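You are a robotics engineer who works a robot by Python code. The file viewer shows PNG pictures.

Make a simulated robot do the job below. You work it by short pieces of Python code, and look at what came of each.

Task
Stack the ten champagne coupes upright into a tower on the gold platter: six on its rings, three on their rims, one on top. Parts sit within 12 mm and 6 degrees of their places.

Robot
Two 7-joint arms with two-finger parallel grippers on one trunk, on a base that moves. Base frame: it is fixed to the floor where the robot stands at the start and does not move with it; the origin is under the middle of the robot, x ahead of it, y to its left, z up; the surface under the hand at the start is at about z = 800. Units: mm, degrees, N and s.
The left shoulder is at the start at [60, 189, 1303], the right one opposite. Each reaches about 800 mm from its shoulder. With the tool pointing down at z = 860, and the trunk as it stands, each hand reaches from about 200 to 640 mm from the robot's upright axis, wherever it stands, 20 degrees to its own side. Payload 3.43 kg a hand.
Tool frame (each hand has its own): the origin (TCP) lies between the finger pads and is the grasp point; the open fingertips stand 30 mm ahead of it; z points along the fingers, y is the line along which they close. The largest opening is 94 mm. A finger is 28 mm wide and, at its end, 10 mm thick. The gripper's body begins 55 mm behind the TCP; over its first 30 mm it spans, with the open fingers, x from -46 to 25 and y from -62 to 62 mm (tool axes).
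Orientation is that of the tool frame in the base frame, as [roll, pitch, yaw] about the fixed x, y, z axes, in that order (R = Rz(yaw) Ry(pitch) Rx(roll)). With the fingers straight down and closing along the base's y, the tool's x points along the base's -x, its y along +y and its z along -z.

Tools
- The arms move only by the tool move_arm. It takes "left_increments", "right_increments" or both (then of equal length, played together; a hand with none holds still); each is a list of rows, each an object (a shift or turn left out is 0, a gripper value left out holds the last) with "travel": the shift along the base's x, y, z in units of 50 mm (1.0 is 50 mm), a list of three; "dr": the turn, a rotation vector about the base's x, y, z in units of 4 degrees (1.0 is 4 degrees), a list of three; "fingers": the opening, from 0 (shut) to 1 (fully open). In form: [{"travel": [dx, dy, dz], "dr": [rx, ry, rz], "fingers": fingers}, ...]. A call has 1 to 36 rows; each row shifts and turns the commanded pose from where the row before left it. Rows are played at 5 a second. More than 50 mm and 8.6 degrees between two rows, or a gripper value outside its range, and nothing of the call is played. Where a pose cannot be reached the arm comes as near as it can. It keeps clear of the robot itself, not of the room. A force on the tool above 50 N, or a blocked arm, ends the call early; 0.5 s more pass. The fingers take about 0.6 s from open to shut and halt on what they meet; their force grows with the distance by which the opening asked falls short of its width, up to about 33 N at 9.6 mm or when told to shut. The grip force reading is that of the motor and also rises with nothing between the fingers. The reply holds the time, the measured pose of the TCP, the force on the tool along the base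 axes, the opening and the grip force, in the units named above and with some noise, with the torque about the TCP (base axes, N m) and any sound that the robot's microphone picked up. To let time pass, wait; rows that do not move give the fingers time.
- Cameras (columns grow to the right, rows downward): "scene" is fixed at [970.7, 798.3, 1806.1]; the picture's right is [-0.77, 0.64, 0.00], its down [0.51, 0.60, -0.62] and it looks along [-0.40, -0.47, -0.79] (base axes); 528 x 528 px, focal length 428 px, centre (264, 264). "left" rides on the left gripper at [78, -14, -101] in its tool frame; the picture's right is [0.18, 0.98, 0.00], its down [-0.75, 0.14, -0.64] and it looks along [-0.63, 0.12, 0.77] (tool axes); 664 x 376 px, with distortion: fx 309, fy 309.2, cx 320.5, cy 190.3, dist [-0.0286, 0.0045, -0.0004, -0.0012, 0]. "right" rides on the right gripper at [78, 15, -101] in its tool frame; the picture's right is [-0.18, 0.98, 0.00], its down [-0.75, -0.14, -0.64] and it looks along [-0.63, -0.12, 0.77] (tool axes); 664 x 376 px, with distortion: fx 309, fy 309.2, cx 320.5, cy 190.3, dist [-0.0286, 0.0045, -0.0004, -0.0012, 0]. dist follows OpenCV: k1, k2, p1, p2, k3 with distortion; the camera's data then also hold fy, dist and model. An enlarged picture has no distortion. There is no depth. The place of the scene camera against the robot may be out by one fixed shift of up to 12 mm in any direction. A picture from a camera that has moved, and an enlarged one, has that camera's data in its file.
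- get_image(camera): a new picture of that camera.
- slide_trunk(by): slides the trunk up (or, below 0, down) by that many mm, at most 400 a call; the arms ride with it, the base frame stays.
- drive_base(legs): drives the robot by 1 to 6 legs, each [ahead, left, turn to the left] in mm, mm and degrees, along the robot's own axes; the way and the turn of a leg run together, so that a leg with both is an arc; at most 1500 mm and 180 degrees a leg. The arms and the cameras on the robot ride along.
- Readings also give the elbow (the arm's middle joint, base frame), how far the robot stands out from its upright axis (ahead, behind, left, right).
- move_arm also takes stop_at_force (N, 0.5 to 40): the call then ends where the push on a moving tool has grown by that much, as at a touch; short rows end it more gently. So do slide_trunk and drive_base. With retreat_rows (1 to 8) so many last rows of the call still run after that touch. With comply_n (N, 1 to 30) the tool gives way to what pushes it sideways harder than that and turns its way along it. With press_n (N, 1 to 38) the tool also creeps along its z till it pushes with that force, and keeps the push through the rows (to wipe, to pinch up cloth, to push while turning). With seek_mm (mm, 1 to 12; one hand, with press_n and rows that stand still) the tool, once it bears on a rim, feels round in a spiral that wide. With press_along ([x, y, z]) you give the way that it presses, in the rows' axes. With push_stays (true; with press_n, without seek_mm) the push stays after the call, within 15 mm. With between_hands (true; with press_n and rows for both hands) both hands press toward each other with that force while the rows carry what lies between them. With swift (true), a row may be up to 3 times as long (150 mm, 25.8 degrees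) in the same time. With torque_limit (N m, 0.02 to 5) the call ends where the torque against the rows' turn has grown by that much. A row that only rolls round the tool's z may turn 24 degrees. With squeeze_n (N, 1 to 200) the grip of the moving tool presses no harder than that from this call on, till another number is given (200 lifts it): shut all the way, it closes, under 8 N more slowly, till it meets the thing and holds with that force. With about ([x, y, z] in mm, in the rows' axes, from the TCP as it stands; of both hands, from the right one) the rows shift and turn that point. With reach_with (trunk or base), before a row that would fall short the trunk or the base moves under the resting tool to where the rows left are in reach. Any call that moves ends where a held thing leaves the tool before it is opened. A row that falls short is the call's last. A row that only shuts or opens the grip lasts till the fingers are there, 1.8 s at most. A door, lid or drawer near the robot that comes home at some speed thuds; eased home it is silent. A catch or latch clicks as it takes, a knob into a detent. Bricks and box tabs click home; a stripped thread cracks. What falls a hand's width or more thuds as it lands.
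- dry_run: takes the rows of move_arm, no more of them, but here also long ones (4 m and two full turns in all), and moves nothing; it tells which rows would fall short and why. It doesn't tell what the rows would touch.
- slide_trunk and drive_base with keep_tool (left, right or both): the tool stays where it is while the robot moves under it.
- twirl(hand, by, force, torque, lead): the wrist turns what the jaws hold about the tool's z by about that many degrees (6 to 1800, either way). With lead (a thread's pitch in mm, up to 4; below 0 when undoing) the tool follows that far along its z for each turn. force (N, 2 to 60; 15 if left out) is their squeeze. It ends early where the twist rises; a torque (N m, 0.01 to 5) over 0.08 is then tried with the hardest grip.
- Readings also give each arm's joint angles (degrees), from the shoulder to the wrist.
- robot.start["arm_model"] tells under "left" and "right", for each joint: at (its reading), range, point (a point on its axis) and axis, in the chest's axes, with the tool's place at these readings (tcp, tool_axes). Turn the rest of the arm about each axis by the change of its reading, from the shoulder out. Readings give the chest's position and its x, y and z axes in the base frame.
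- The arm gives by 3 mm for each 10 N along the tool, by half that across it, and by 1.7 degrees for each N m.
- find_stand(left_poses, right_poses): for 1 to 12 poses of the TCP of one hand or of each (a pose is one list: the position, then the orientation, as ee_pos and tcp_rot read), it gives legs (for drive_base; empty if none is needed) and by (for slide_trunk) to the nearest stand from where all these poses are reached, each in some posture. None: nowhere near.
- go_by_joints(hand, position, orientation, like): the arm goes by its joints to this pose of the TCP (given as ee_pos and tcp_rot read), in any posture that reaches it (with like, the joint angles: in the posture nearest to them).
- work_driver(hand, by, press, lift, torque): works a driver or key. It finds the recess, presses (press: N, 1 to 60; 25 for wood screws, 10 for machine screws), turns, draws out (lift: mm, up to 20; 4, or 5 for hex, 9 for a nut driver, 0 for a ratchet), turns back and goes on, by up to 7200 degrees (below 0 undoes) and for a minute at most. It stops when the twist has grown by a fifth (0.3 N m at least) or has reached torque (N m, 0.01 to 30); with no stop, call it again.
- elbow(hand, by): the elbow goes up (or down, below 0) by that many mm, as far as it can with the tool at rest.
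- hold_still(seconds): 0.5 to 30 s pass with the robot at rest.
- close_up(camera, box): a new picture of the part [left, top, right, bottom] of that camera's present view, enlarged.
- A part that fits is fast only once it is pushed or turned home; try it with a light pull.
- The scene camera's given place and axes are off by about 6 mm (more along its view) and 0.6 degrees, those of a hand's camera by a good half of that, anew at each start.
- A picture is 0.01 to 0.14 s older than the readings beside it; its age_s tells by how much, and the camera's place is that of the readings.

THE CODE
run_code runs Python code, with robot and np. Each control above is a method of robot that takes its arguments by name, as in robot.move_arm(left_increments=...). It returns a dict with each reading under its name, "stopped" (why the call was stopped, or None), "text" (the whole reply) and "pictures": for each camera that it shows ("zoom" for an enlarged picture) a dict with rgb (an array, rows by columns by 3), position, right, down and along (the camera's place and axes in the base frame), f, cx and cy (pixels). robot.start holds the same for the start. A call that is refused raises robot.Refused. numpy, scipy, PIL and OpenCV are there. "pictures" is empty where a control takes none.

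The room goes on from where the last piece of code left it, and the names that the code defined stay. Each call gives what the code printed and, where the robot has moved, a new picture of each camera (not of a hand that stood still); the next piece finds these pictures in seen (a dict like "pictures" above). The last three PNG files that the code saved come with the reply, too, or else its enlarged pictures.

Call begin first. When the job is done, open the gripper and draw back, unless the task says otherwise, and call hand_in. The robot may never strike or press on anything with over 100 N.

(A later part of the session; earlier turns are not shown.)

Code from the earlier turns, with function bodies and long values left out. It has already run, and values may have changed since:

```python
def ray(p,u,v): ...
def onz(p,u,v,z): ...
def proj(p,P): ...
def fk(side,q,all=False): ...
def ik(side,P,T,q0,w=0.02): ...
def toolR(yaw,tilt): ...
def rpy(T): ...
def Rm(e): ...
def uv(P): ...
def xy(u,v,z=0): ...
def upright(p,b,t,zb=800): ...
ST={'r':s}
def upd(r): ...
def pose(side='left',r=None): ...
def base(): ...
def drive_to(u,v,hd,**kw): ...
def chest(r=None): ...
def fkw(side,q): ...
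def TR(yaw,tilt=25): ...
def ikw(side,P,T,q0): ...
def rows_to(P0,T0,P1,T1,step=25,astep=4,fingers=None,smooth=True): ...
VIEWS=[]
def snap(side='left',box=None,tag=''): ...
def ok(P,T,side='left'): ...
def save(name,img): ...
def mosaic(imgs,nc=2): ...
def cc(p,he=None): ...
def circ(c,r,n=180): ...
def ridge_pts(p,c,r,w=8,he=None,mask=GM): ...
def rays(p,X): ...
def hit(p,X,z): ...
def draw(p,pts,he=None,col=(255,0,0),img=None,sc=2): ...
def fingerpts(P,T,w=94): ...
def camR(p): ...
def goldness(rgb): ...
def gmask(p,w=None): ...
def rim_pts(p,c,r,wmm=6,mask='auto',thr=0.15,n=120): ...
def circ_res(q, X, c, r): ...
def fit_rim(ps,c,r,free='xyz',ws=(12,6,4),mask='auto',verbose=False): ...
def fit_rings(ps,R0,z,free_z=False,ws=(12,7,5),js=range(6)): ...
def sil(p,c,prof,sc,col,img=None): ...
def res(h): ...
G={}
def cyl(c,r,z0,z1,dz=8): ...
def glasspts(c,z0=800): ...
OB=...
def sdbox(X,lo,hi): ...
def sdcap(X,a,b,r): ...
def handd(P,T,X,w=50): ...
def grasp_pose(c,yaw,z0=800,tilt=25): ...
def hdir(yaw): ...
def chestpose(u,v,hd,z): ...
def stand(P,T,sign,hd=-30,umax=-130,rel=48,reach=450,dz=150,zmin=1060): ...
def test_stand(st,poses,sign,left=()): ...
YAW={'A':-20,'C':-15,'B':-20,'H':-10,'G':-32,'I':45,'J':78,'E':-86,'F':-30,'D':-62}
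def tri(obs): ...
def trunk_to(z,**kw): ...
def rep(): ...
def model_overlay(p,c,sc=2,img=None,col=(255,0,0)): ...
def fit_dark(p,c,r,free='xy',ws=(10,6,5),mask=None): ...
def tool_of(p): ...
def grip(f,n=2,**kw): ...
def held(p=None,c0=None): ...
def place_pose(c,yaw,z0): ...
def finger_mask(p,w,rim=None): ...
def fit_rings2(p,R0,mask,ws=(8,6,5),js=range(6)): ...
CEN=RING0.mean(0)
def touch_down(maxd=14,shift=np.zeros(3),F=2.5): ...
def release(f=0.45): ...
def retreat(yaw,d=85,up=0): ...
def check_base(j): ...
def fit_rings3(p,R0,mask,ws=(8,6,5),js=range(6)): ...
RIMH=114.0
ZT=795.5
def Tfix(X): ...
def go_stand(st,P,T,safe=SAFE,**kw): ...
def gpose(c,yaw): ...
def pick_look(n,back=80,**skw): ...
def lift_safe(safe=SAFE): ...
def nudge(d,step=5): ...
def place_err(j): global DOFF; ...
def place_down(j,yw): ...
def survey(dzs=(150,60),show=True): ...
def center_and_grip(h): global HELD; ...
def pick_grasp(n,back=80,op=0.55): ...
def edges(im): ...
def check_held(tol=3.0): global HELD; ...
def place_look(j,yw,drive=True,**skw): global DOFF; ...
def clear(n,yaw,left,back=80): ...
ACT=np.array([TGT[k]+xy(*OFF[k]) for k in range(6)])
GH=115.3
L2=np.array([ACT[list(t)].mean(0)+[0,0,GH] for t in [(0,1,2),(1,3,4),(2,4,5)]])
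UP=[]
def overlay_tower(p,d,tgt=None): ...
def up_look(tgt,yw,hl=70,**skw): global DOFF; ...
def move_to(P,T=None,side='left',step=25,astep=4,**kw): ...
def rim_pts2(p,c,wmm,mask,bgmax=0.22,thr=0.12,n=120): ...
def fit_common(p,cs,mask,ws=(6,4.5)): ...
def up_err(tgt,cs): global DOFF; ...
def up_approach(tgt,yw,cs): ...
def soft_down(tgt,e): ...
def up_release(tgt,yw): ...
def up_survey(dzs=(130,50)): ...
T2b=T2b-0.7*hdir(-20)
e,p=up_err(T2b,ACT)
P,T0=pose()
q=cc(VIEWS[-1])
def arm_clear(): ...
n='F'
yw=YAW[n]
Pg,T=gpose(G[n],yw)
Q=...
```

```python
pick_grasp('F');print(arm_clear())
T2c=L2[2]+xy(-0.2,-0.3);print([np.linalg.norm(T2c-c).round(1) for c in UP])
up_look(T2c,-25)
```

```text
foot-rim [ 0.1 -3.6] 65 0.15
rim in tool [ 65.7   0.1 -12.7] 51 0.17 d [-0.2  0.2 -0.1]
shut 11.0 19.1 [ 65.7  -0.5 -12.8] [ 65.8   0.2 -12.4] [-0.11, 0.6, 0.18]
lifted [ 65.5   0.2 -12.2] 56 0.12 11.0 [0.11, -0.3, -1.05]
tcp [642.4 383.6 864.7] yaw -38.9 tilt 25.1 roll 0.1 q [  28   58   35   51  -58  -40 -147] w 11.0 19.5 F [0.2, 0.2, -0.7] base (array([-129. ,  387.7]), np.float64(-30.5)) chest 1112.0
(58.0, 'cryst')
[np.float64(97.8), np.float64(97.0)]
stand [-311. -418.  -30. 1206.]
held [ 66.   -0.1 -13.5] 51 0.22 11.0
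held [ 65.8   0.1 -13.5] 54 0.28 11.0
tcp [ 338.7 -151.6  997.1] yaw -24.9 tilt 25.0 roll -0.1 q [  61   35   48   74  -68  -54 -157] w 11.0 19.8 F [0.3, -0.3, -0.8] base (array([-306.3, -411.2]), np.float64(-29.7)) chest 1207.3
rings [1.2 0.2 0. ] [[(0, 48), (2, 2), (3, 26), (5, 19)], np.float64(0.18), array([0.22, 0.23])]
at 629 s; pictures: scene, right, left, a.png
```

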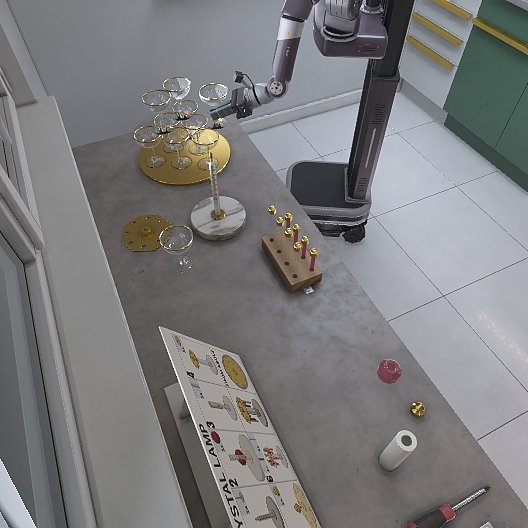

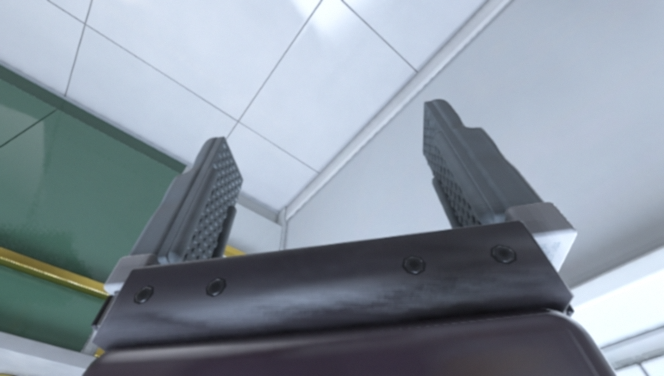

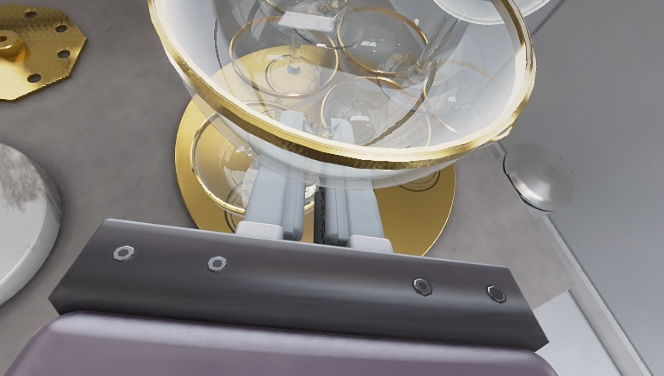

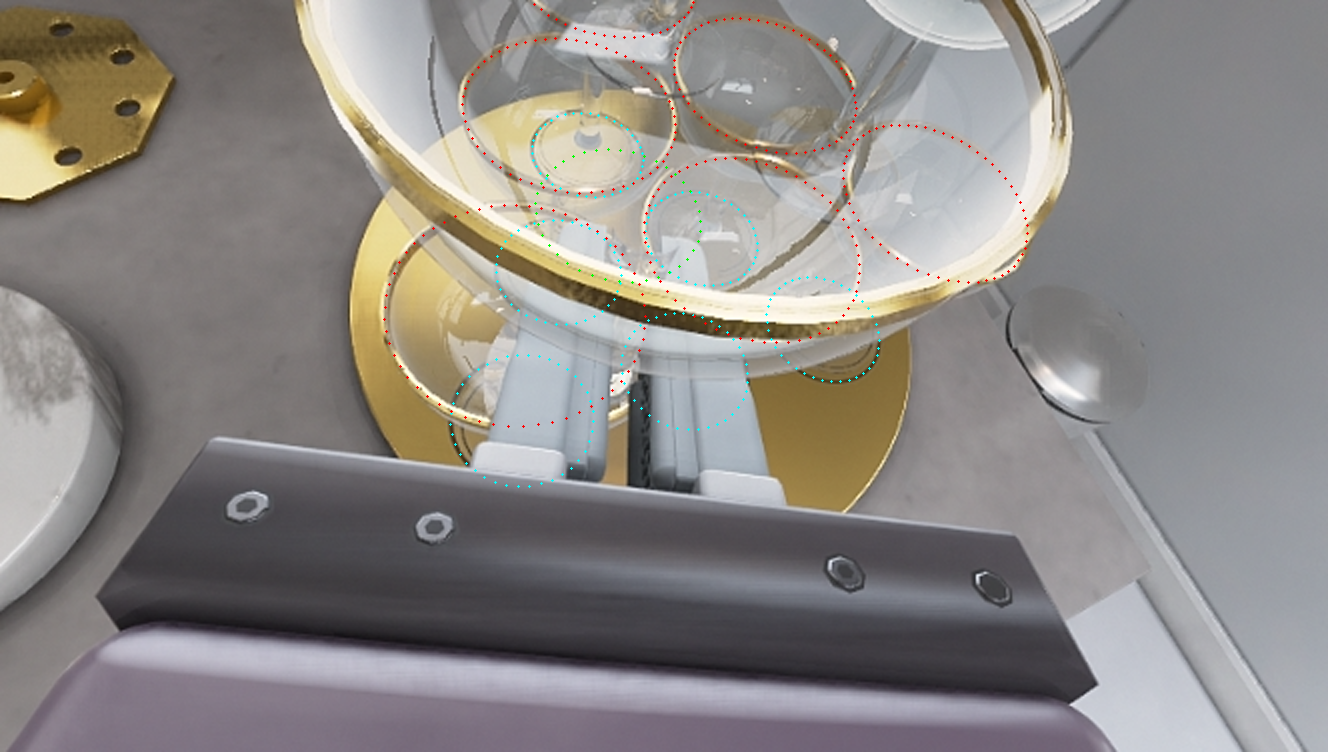

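```python
e=up_approach(T2c,-25,ACT)
```

```text
err [ 80.4 -36.6 -27.9] fit [ 0.9 -0.2  0. ] [[7, 76, 43, 14, 14], np.float64(0.29), array([0.23, 0.24])] DOFF [ 2.1 -0.1  0. ]
err [18.4 -9.8 -9.3] fit [-0.8 -0.8  0. ] [[40, 66, 29, 64, 7], np.float64(0.52), array([0.23, 0.24])] DOFF [ 1.3 -0.8  0. ]
err [ 1.   0.4 -6.9] fit [-0.1 -0.5  0. ] [[37, 53, 20, 68, 5], np.float64(0.28), array([0.2, 0.2])] DOFF [ 1.2 -1.3  0. ]
at 634 s; pictures: scene, left, a.png, b.png
```

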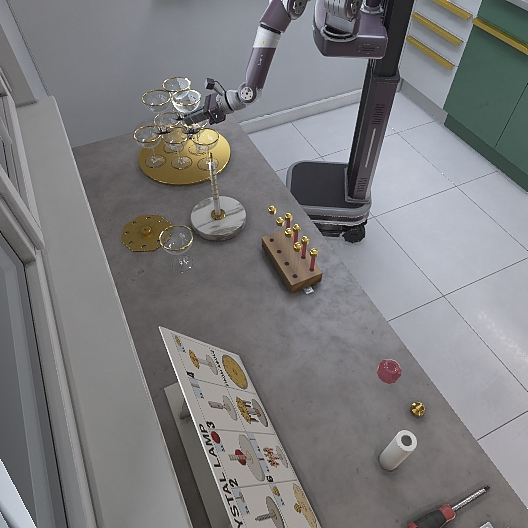

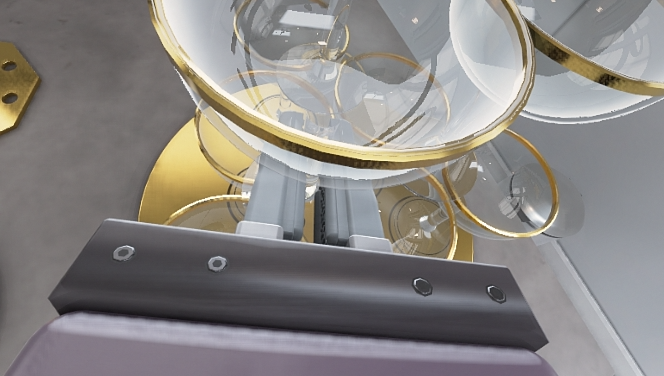

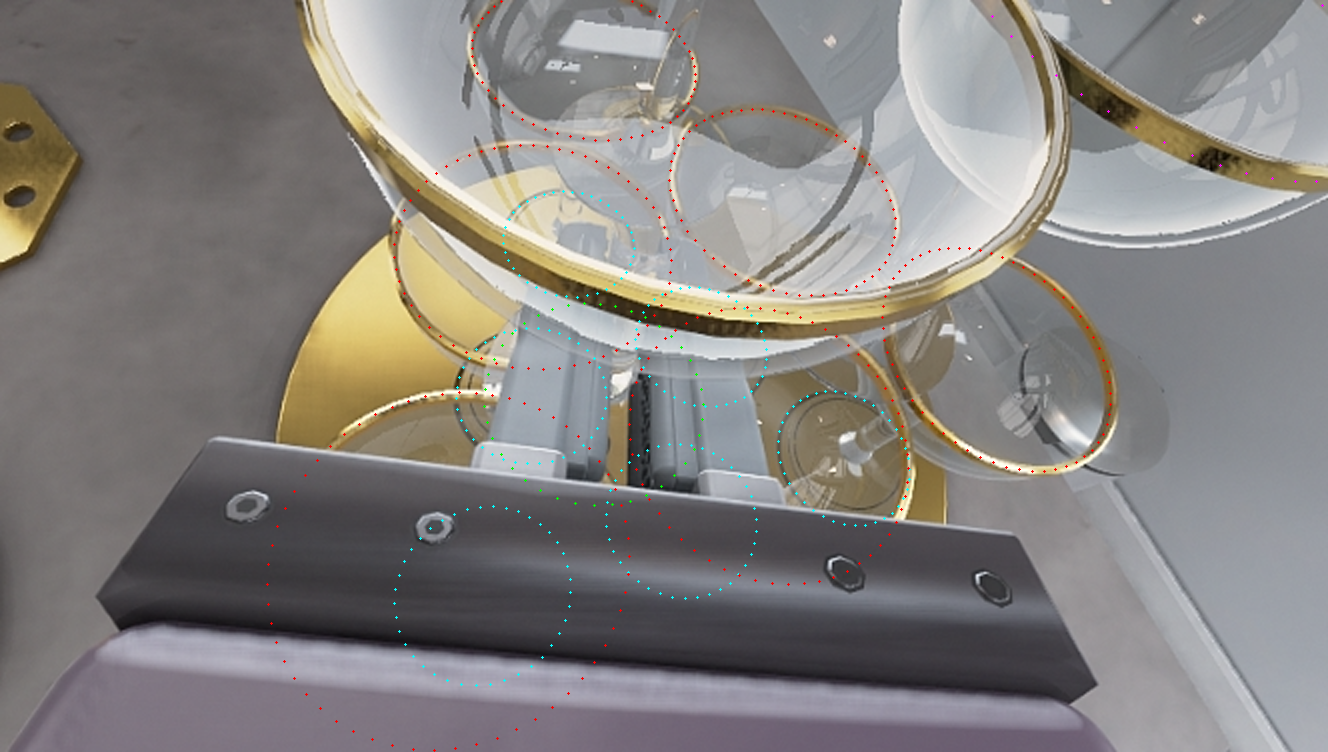

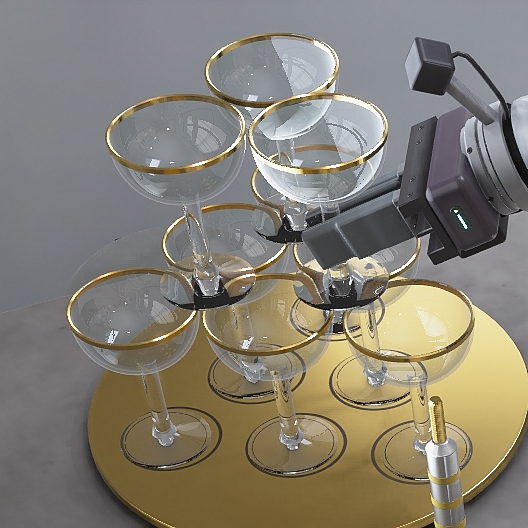

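```python
c,dF=soft_down(T2c,e)
e,p=up_err(T2c,ACT)
assert abs(e[2]+1.0)<2.0 and np.linalg.norm(e[:2])<3
up_release(T2c,-25)
up_survey()
```

```text
stop dz 0.8 dF [ 0.33 -0.33  1.72]
err [-0.8 -0.1 -0.8] fit [-0.2  2.2  0. ] [[44, 63, 20, 71, 6], np.float64(0.49), array([0.29, 0.26])] DOFF [1.  0.7 0. ]
after release (array([ 66.09831909,   0.80343175, -12.1346037 ]), 56, np.float64(0.22)) 38.9
tcp [ 342.7 -152.1  973.1] yaw -24.8 tilt 24.8 roll 0.2 q [  61   39   49   70  -68  -55 -158] w 38.9 0.0 F [-0.7, -0.2, -0.8] base (array([-306.3, -411.2]), np.float64(-29.7)) chest 1207.3
[2.  0.4 0. ] 0.32 [(0, [0.0, 0.0], 41), (1, [-0.1, -0.7], 32), (6, [-0.3, -0.1], 64), (7, [0.1, -0.1], 120), (8, [2.1, -0.6], 79)] last xyz (array([0.7, 0.3, 1.9]), 97)
[2.4 1.2 0. ] 0.27 [(0, [-0.0, -0.0], 56), (1, [-0.0, -0.1], 26), (6, [0.2, -0.3], 105), (7, [1.0, -0.3], 93), (8, [2.4, -1.3], 64)] last xyz (array([ 1.7, -0.9,  1.1]), 68)
at 649 s; pictures: scene, right, left, a.png, b.png
```

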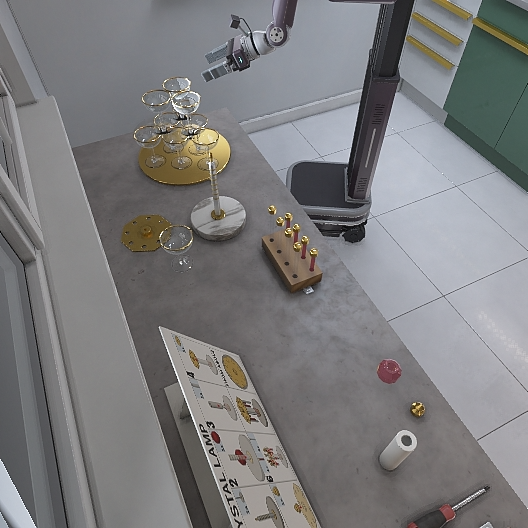

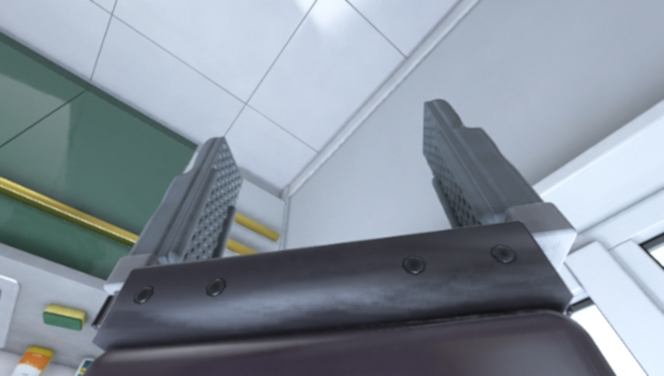

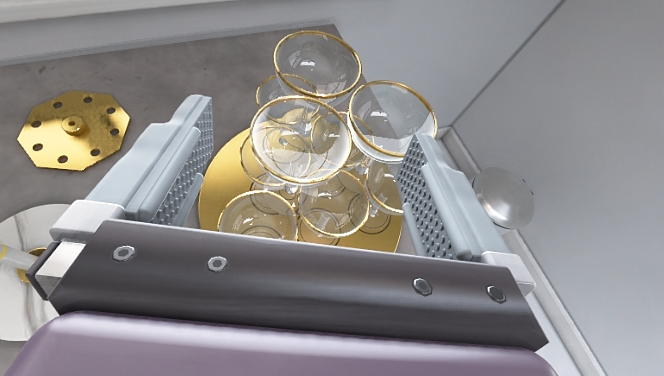

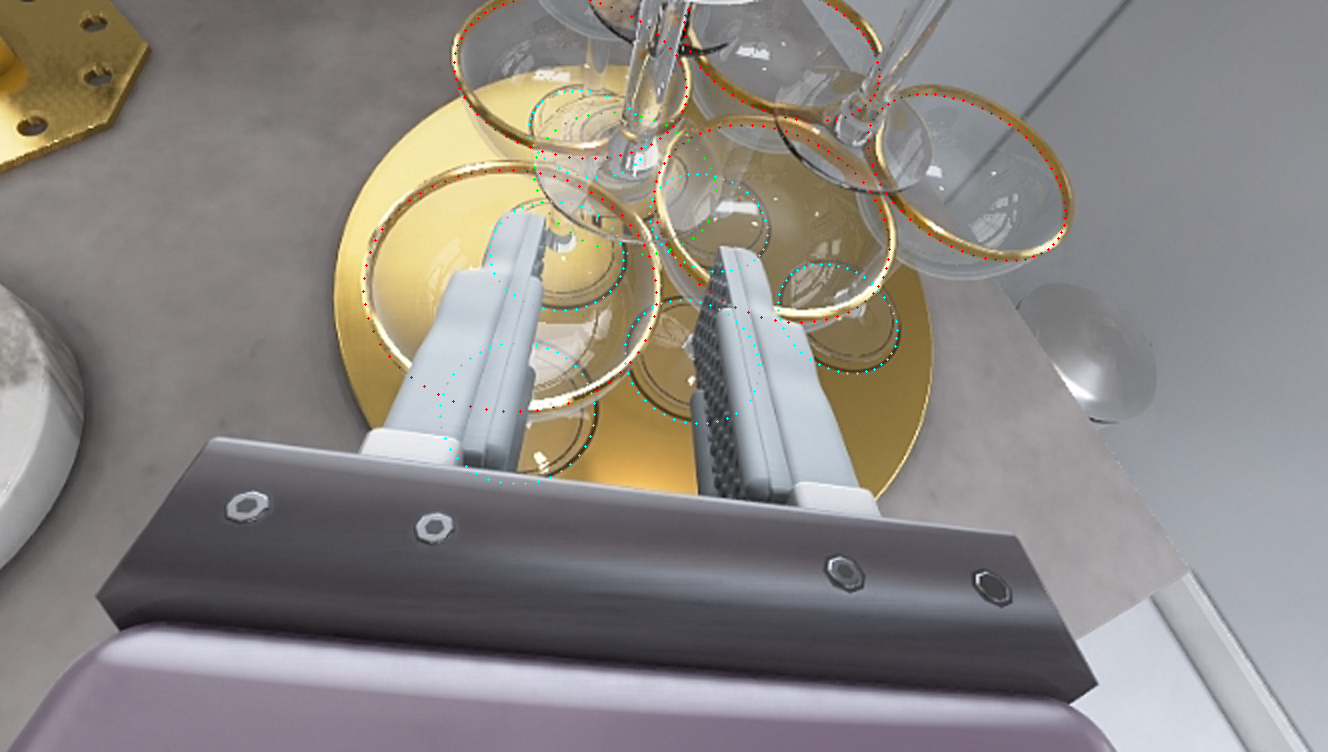

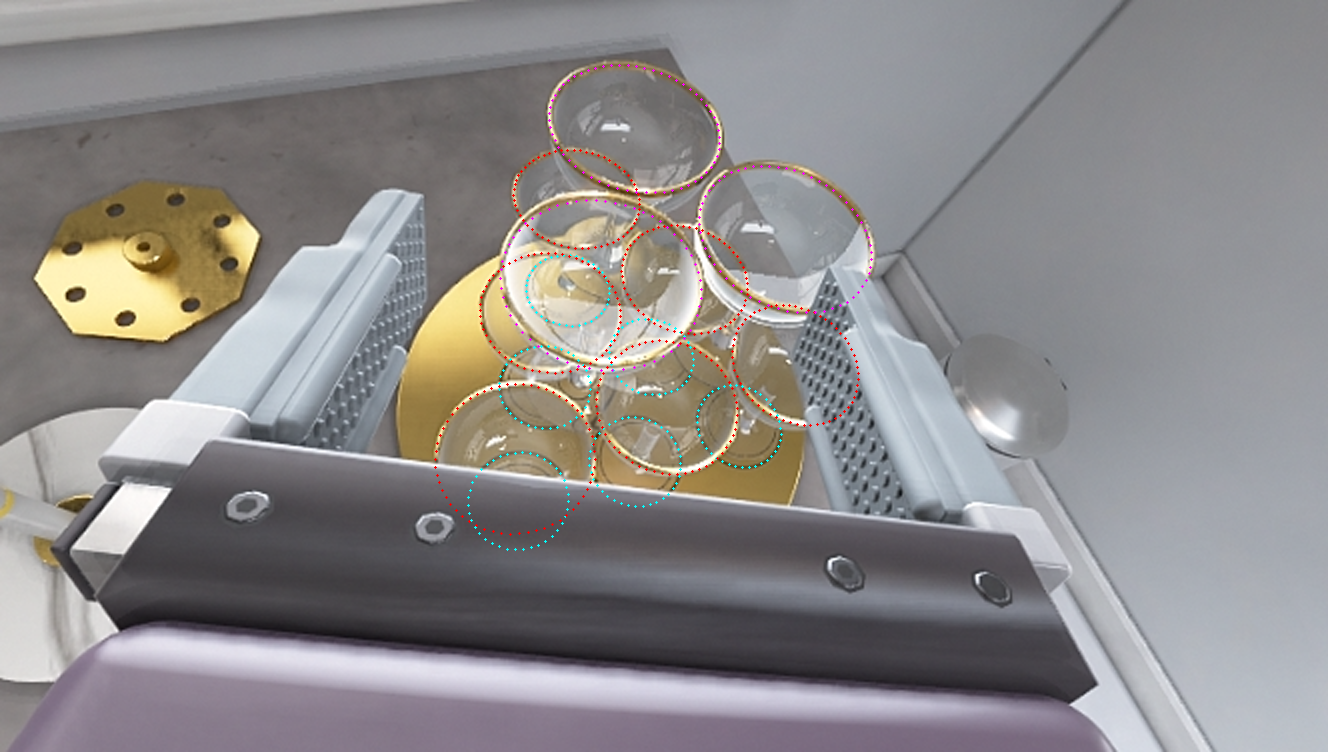

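```python
UP[2]=UP[2]+xy(1.8,-0.7);UP[1]=UP[1]+xy(0.3,-0.1)
P,T0=pose();Q=P+[0,0,1200-P[2]];assert ok(Q,T0);move_to(Q,T0,check=False)
n='D'
for yw,rel,dz,um in [(-66,48,150,-130),(-66,42,150,-90),(-66,38,170,-80),(-70,40,170,-80),(-63,36,170,-80)]:
    P,T=gpose(G[n],yw);st=stand(P,T,-1,rel=rel,dz=dz,umax=um);print(n,yw,rel,dz,np.round(st),clear(n,yw,['D']))
    test_stand(st,[(P,T),(P-80*hdir(yw),T),(P-80*hdir(yw)+[0,0,150],T)],-1,[])
```

```text
D -66 48 150 [-130.  350.  -30. 1081.] (np.float64(74.08943214817378), 'lampbase')
    [  23   75   12   49  -87  -51 -129] 0.0 arm clr 37 cryst
    [  31   65   19   60  -87  -56 -140] 0.0 arm clr 46 cryst
    [  31   46   15   71  -95  -57 -126] 0.0 arm clr 125 cryst
D -66 42 150 [ -90.  395.  -30. 1081.] (np.float64(74.08943214817378), 'lampbase')
    [  17   66   19   57  -76  -48 -139] 0.0 arm clr 57 cryst
    [  25   57   26   68  -77  -54 -149] 0.0 arm clr 62 cryst
    [  25   38   21   80  -86  -53 -133] 0.0 arm clr 128 cryst
D -66 38 170 [ -80.  418.  -30. 1101.] (np.float64(74.08943214817378), 'lampbase')
    [  14   69   20   56  -72  -47 -142] 0.0 arm clr 62 cryst
    [  22   59   28   67  -72  -54 -152] 0.0 arm clr 67 cryst
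    [  22   38   23   81  -81  -51 -138] 0.0 arm clr 128 cryst
D -70 40 170 [ -80.  420.  -30. 1101.] (np.float64(74.0046969920088), 'lampbase')
    [  15   72   17   53  -79  -49 -138] 0.0 arm clr 66 cryst
    [  23   63   24   64  -79  -55 -148] 0.0 arm clr 79 cryst
    [  23   42   20   77  -87  -54 -134] 0.0 arm clr 144 cryst
D -63 36 170 [ -80.  418.  -30. 1101.] (np.float64(71.11015229213334), 'cryst')
    [  13   66   22   57  -67  -45 -145] 0.0 arm clr 58 cryst
    [  21   56   30   69  -67  -53 -156] 0.0 arm clr 56 cryst
    [  21   36   25   84  -76  -49 -141] 0.0 arm clr 117 cryst
at 650 s; pictures: scene, left
```

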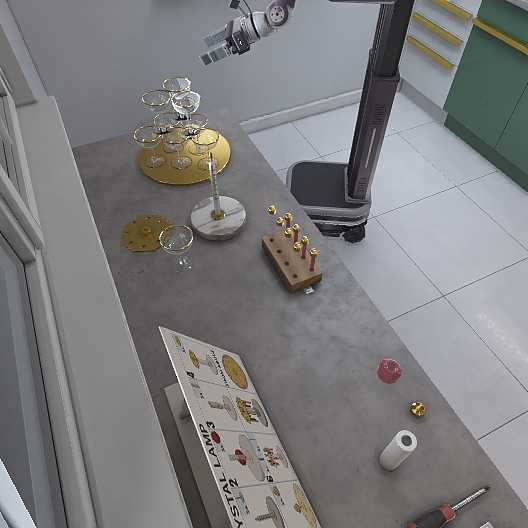

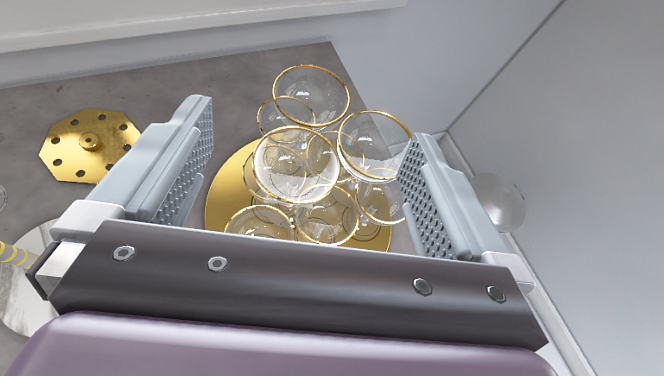

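```python
YAW['D']=-68
st=pick_look('D',rel=40,dz=170,umax=-85)
n='D';yw=YAW[n];Pg,T=gpose(G[n],yw)
for dz in (70,0):
    Q=Pg-80*hdir(yw)+[0,0,dz];assert ok(Q,T);move_to(Q,T,step=12,fingers=0.55,check=False);rep();print(arm_clear());assert arm_clear()[0]>25
save('b.png',snap('scene',box=[130,150,350,370])['rgb'])
```

```text
stand [ -85.  412.  -30. 1101.]
tcp [586.5 321.2 995.2] yaw -68.1 tilt 25.1 roll -0.0 q [  26   33   36   69  -89  -54 -133] w 93.9 0.0 F [-0.6, -0.3, -0.7] base (array([-84.3, 401. ]), np.float64(-30.6)) chest 1104.2
D rim [618.2 229.9 909.1] 78 0.14 was [622.  231.  909.5]
Traceback (most recent call last):
  File "code69", line 3, in <module>
    st=pick_look('D',rel=40,dz=170,umax=-85)
  File "code30", line 29, in pick_look
    assert nn>80 and e<0.5 and abs(y[2]-ZT-RIMH)<6
           ^^^^^^^^^^^^^^^^^^^^^^^^^^^^^^^^^^^^^^^
AssertionError
at 664 s; pictures: scene, right, left
```

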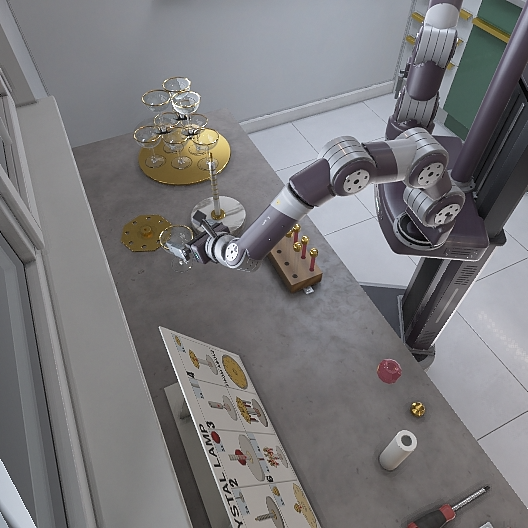

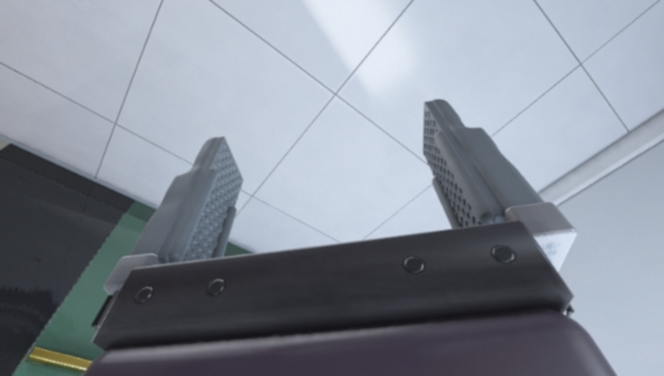

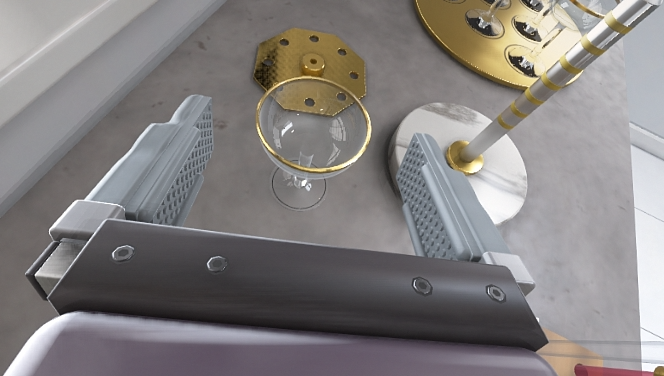

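```python
G['D']=xy(618.4,229.8,ZT+RIMH);save('a.png',model_overlay(VIEWS[-1],G['D'],sc=1))
n='D';yw=YAW[n];Pg,T=gpose(G[n],yw)
for dz in (70,0):
    Q=Pg-80*hdir(yw)+[0,0,dz];assert ok(Q,T);move_to(Q,T,step=12,fingers=0.55,check=False);rep();print(arm_clear());assert arm_clear()[0]>25
save('b.png',snap('scene',box=[130,150,350,370])['rgb'])
```

```text
tcp [581.1 320.8 915.2] yaw -68.0 tilt 25.3 roll 0.0 q [  26   42   40   64  -83  -54 -142] w 51.8 0.1 F [-0.1, 0.2, 0.7] base (array([-84.3, 401. ]), np.float64(-30.6)) chest 1104.1
(93.0, 'cryst')
tcp [584.2 318.4 843. ] yaw -68.0 tilt 25.0 roll -0.2 q [  26   55   40   55  -80  -55 -147] w 51.8 0.0 F [0.1, 0.2, -0.1] base (array([-84.3, 401. ]), np.float64(-30.6)) chest 1104.1
(65.0, 'cryst')
at 669 s; pictures: scene, left, a.png, b.png
```

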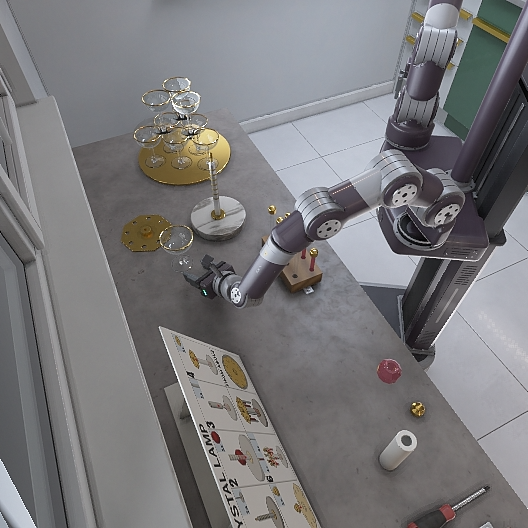

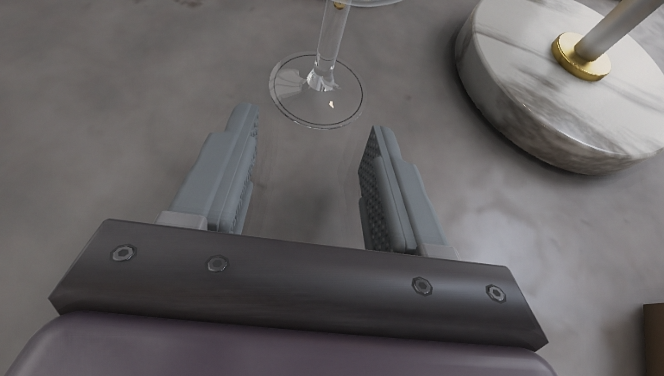

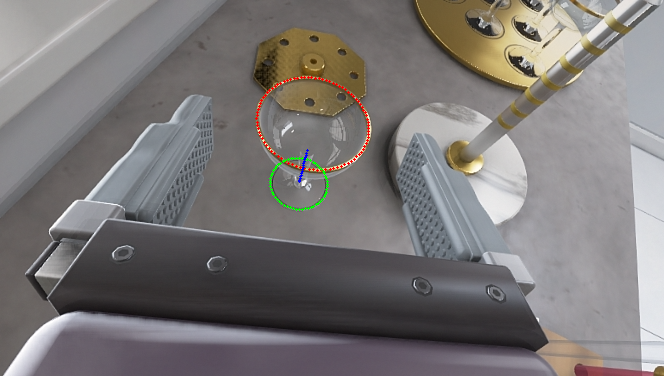

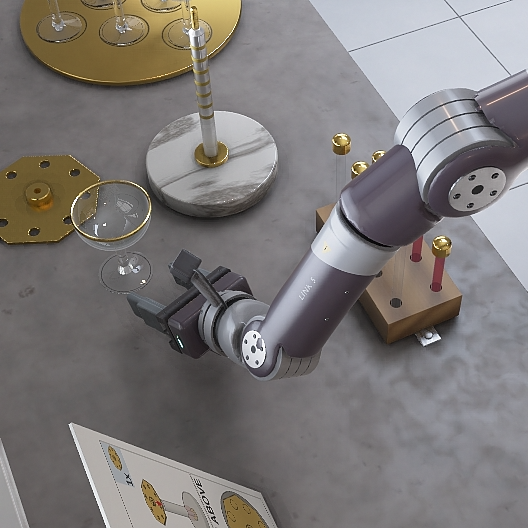

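```python
pick_grasp('D');print(arm_clear())
TOP=np.mean(UP,0)+[0,0,GH+0.4];print(uv(TOP),uv(CEN))
up_look(TOP,-15)
```

```text
foot-rim [-1.7 -0.7] 63 0.07
rim in tool [ 65.9   0.6 -13.6] 58 0.16 d [-0.8  0.8  0.5]
rim in tool [ 65.2   0.3 -11.9] 59 0.14 d [-0.  -0.3 -0.9]
shut 11.4 20.0 [ 65.8   0.  -12.2] [ 65.9   0.5 -11.7] [0.43, -0.1, 0.28]
lifted [ 65.9   0.4 -11.9] 55 0.16 11.4 [0.45, -0.1, -1.03]
tcp [608.3 246.2 864.5] yaw -67.6 tilt 25.2 roll 0.1 q [  17   58   34   49  -78  -49 -138] w 11.4 20.0 F [0.1, -0.7, -1.4] base (array([-84.3, 401. ]), np.float64(-30.6)) chest 1104.1
(68.0, 'cryst')
[ 461.8 -242.1 1035.3] [ 460.7 -239.8  805. ]
stand [-256. -568.  -30. 1321.]
held [ 66.6   0.9 -13. ] 50 0.29 11.4
held [ 66.2  -0.1 -13.2] 55 0.34 11.4
tcp [ 362.2 -213.7 1114.3] yaw -15.1 tilt 25.1 roll 0.0 q [  73   35   50   71  -71  -54 -154] w 11.4 19.3 F [-0.2, 0.5, -1.4] base (array([-255.6, -572.2]), np.float64(-30.5)) chest 1322.0
rings [0. 0. 0.] [0, 0, None]
at 702 s; pictures: scene, right, left, a.png
```

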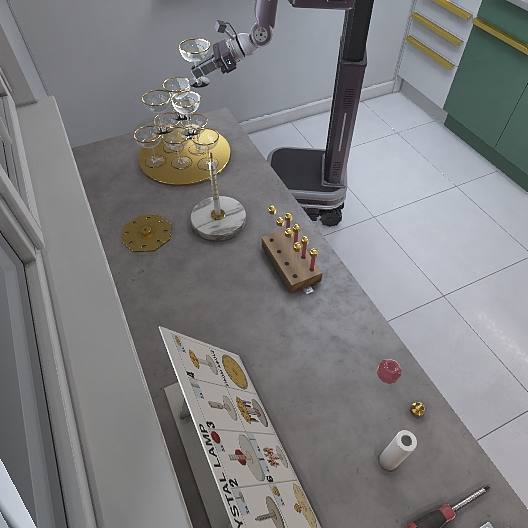

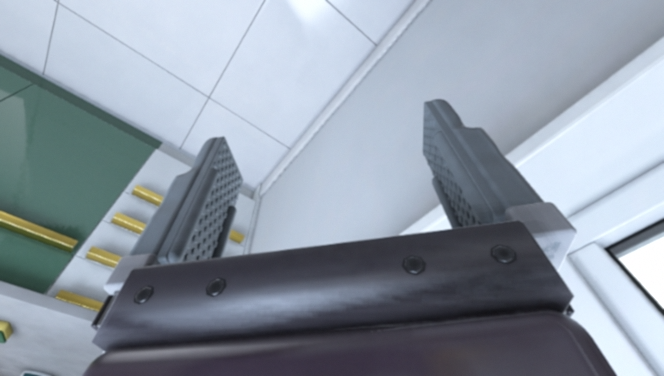

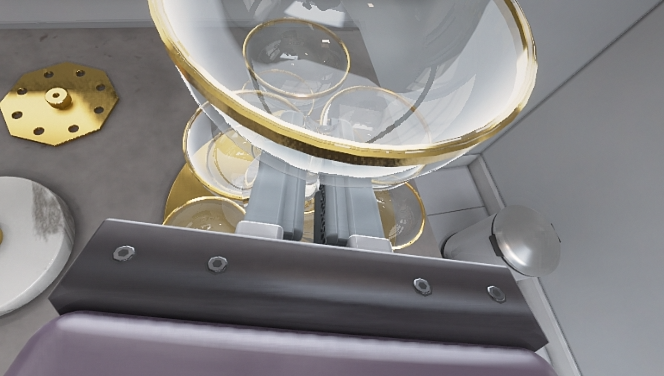

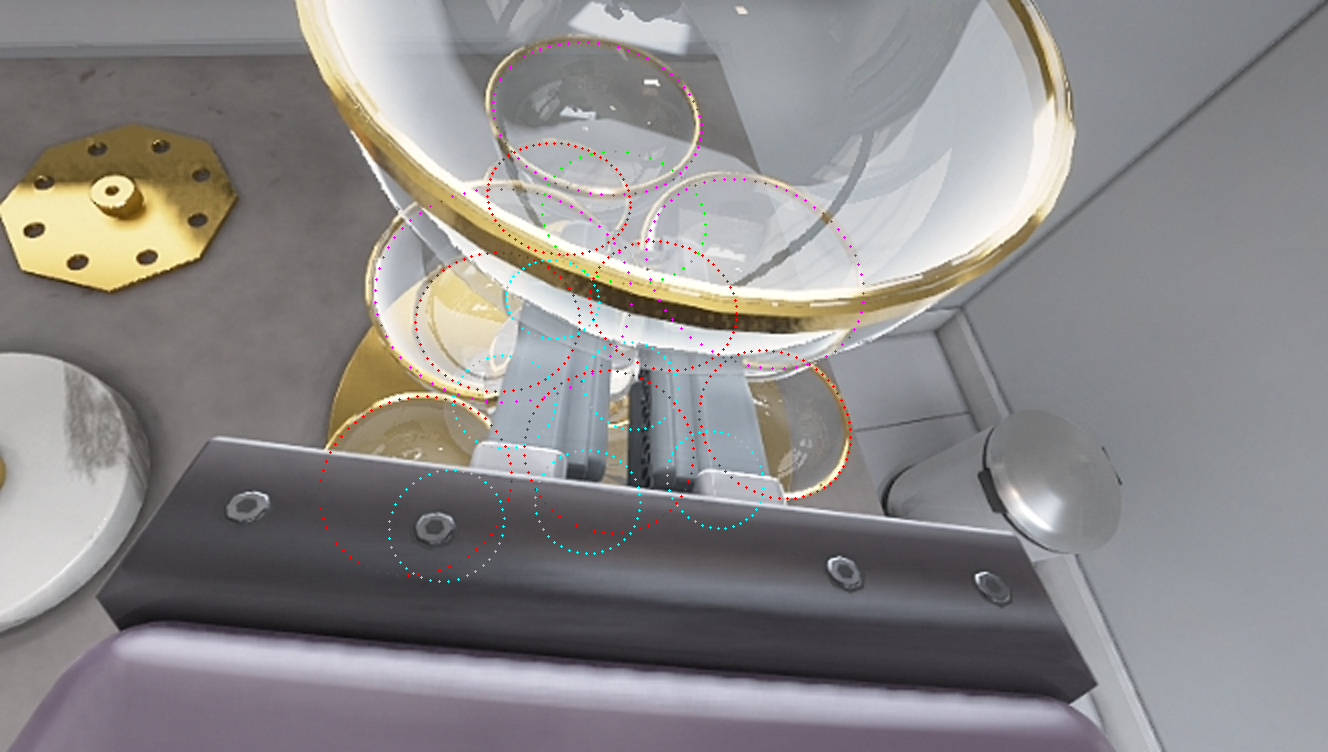

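```python
HELD=np.array([66.1,0.3,-12.3]);TOP=xy(461.0,-241.3,TOP[2]);U2=list(UP)
e=up_approach(TOP,-15,U2)
save('b.png',snap('scene',box=[115,30,265,180])['rgb'])
```

```text
err [ 84.4 -22.7 -29.3] fit [1.8 1.7 0. ] [[102, 36, 26], np.float64(0.43), array([0.23, 0.27])] DOFF [1.6 1.5 0. ]
err [21.7 -5.6 -8.1] fit [ 0.7 -0.1  0. ] [[36, 26, 28], np.float64(0.3), array([0.3 , 0.41])] DOFF [2.3 1.4 0. ]
err [-0.9 -0.2 -6.6] fit [-3.1  0.5  0. ] [[44, 26, 5], np.float64(0.15), array([0.29, 0.25])] DOFF [-0.5  1.9  0. ]
at 708 s; pictures: scene, left, a.png, b.png
```

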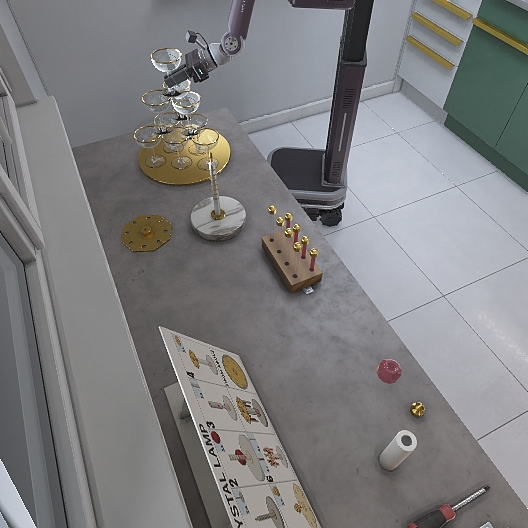

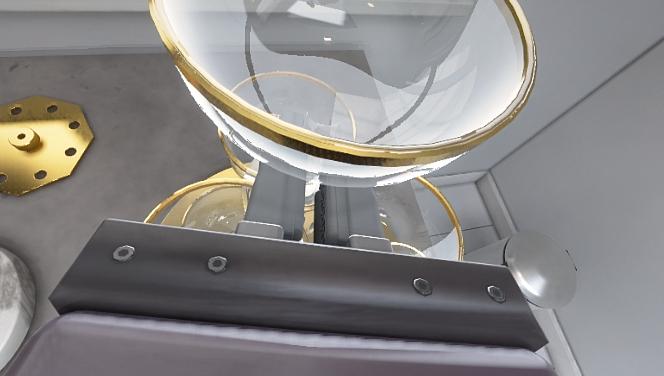

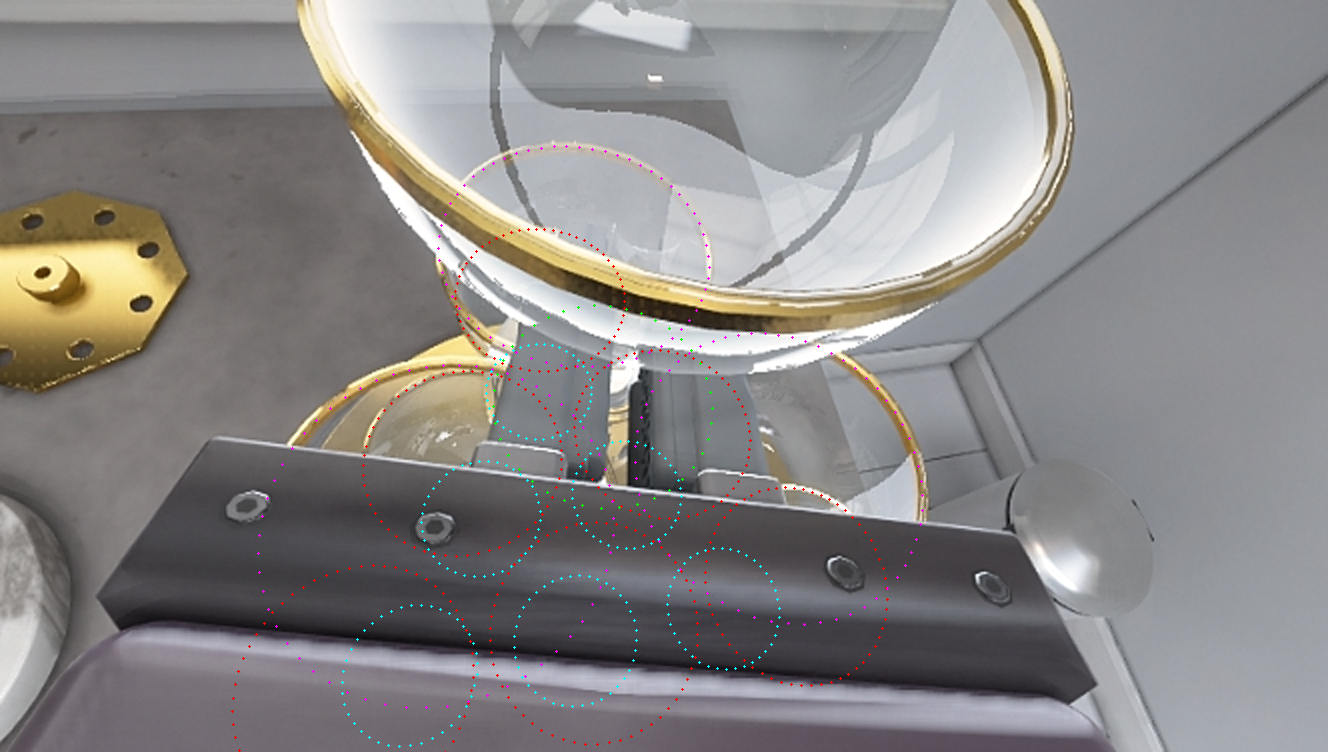

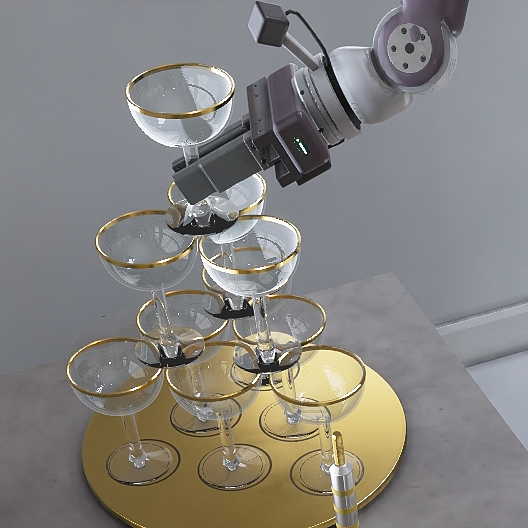

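```python
c,dF=soft_down(TOP,e*[0.6,1,1])
e,p=up_err(TOP,U2)
save('b.png',snap('scene',box=[115,30,265,180])['rgb'])
```

```text
stop dz 2.2 dF [0.31 0.28 0.91]
err [ 1.   0.2 -2.2] fit [ 0.4 -2.3  0. ] [[48, 26, 10], np.float64(0.22), array([0.32, 0.31])] DOFF [-0.1 -0.2  0. ]
at 714 s; pictures: scene, left, b.png
```

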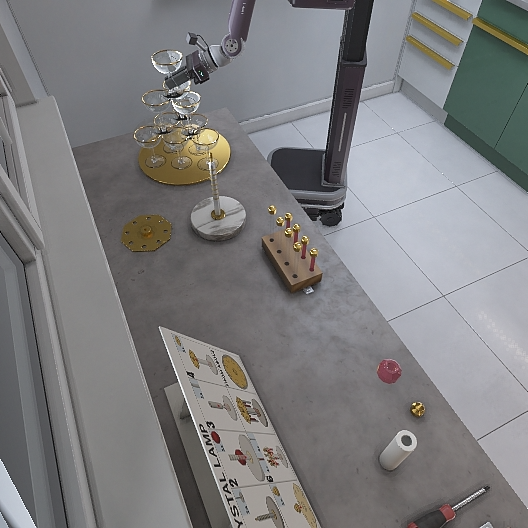

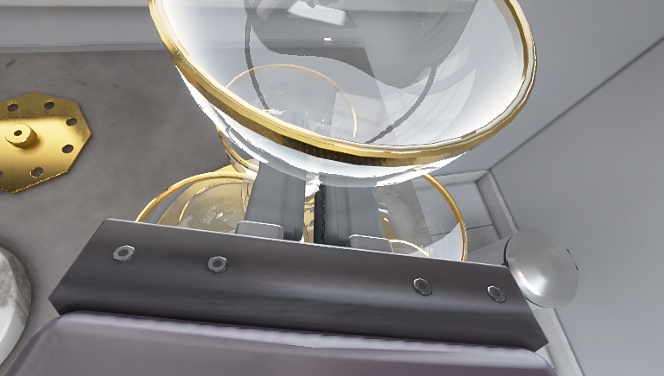

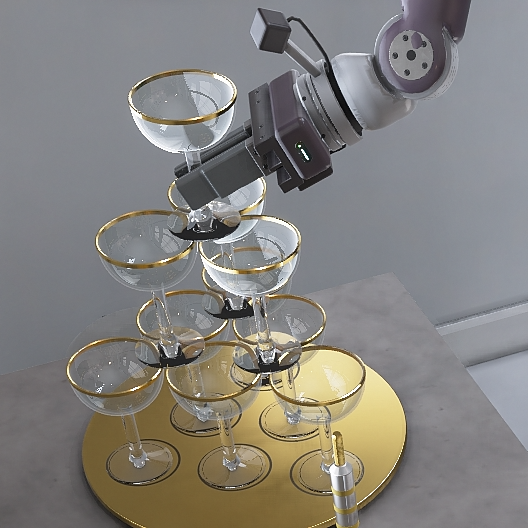

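```python
up_release(TOP,-15)
P,T=pose();Q=P-25*hdir(-15);assert ok(Q,T);move_to(Q,T,step=8,check=False)
up_survey((80,60))
save('a.png',snap('scene',box=[115,40,255,190])['rgb'])
```

```text
after release (array([ 6.61975729e+01,  3.42620242e-02, -1.17587265e+01]), 57, np.float64(0.11)) 39.1
tcp [ 363.7 -213.6 1088.3] yaw -14.3 tilt 24.7 roll -0.2 q [  73   38   52   67  -69  -55 -156] w 39.1 0.0 F [-0.2, -1.4, 0.1] base (array([-255.6, -572.2]), np.float64(-30.5)) chest 1322.0
[2.7 2.4 0. ] 0.38 [(0, [0.2, 0.4], 44), (3, [0.0, -0.2], 31), (6, [0.2, 0.3], 51), (7, [0.0, -0.0], 83), (8, [0.6, -0.2], 53), (9, [1.4, 0.1], 70)] last xyz (array([-0.7,  0.9,  2.2]), 67)
[2.1 0.7 0. ] 0.37 [(3, [0.2, -0.2], 35), (6, [0.9, 0.2], 56), (7, [0.5, -0.5], 79), (9, [1.5, -0.2], 119)] last xyz (array([-0.5,  0.9,  2.7]), 118)
at 725 s; pictures: scene, right, left, b.png, a.png
```

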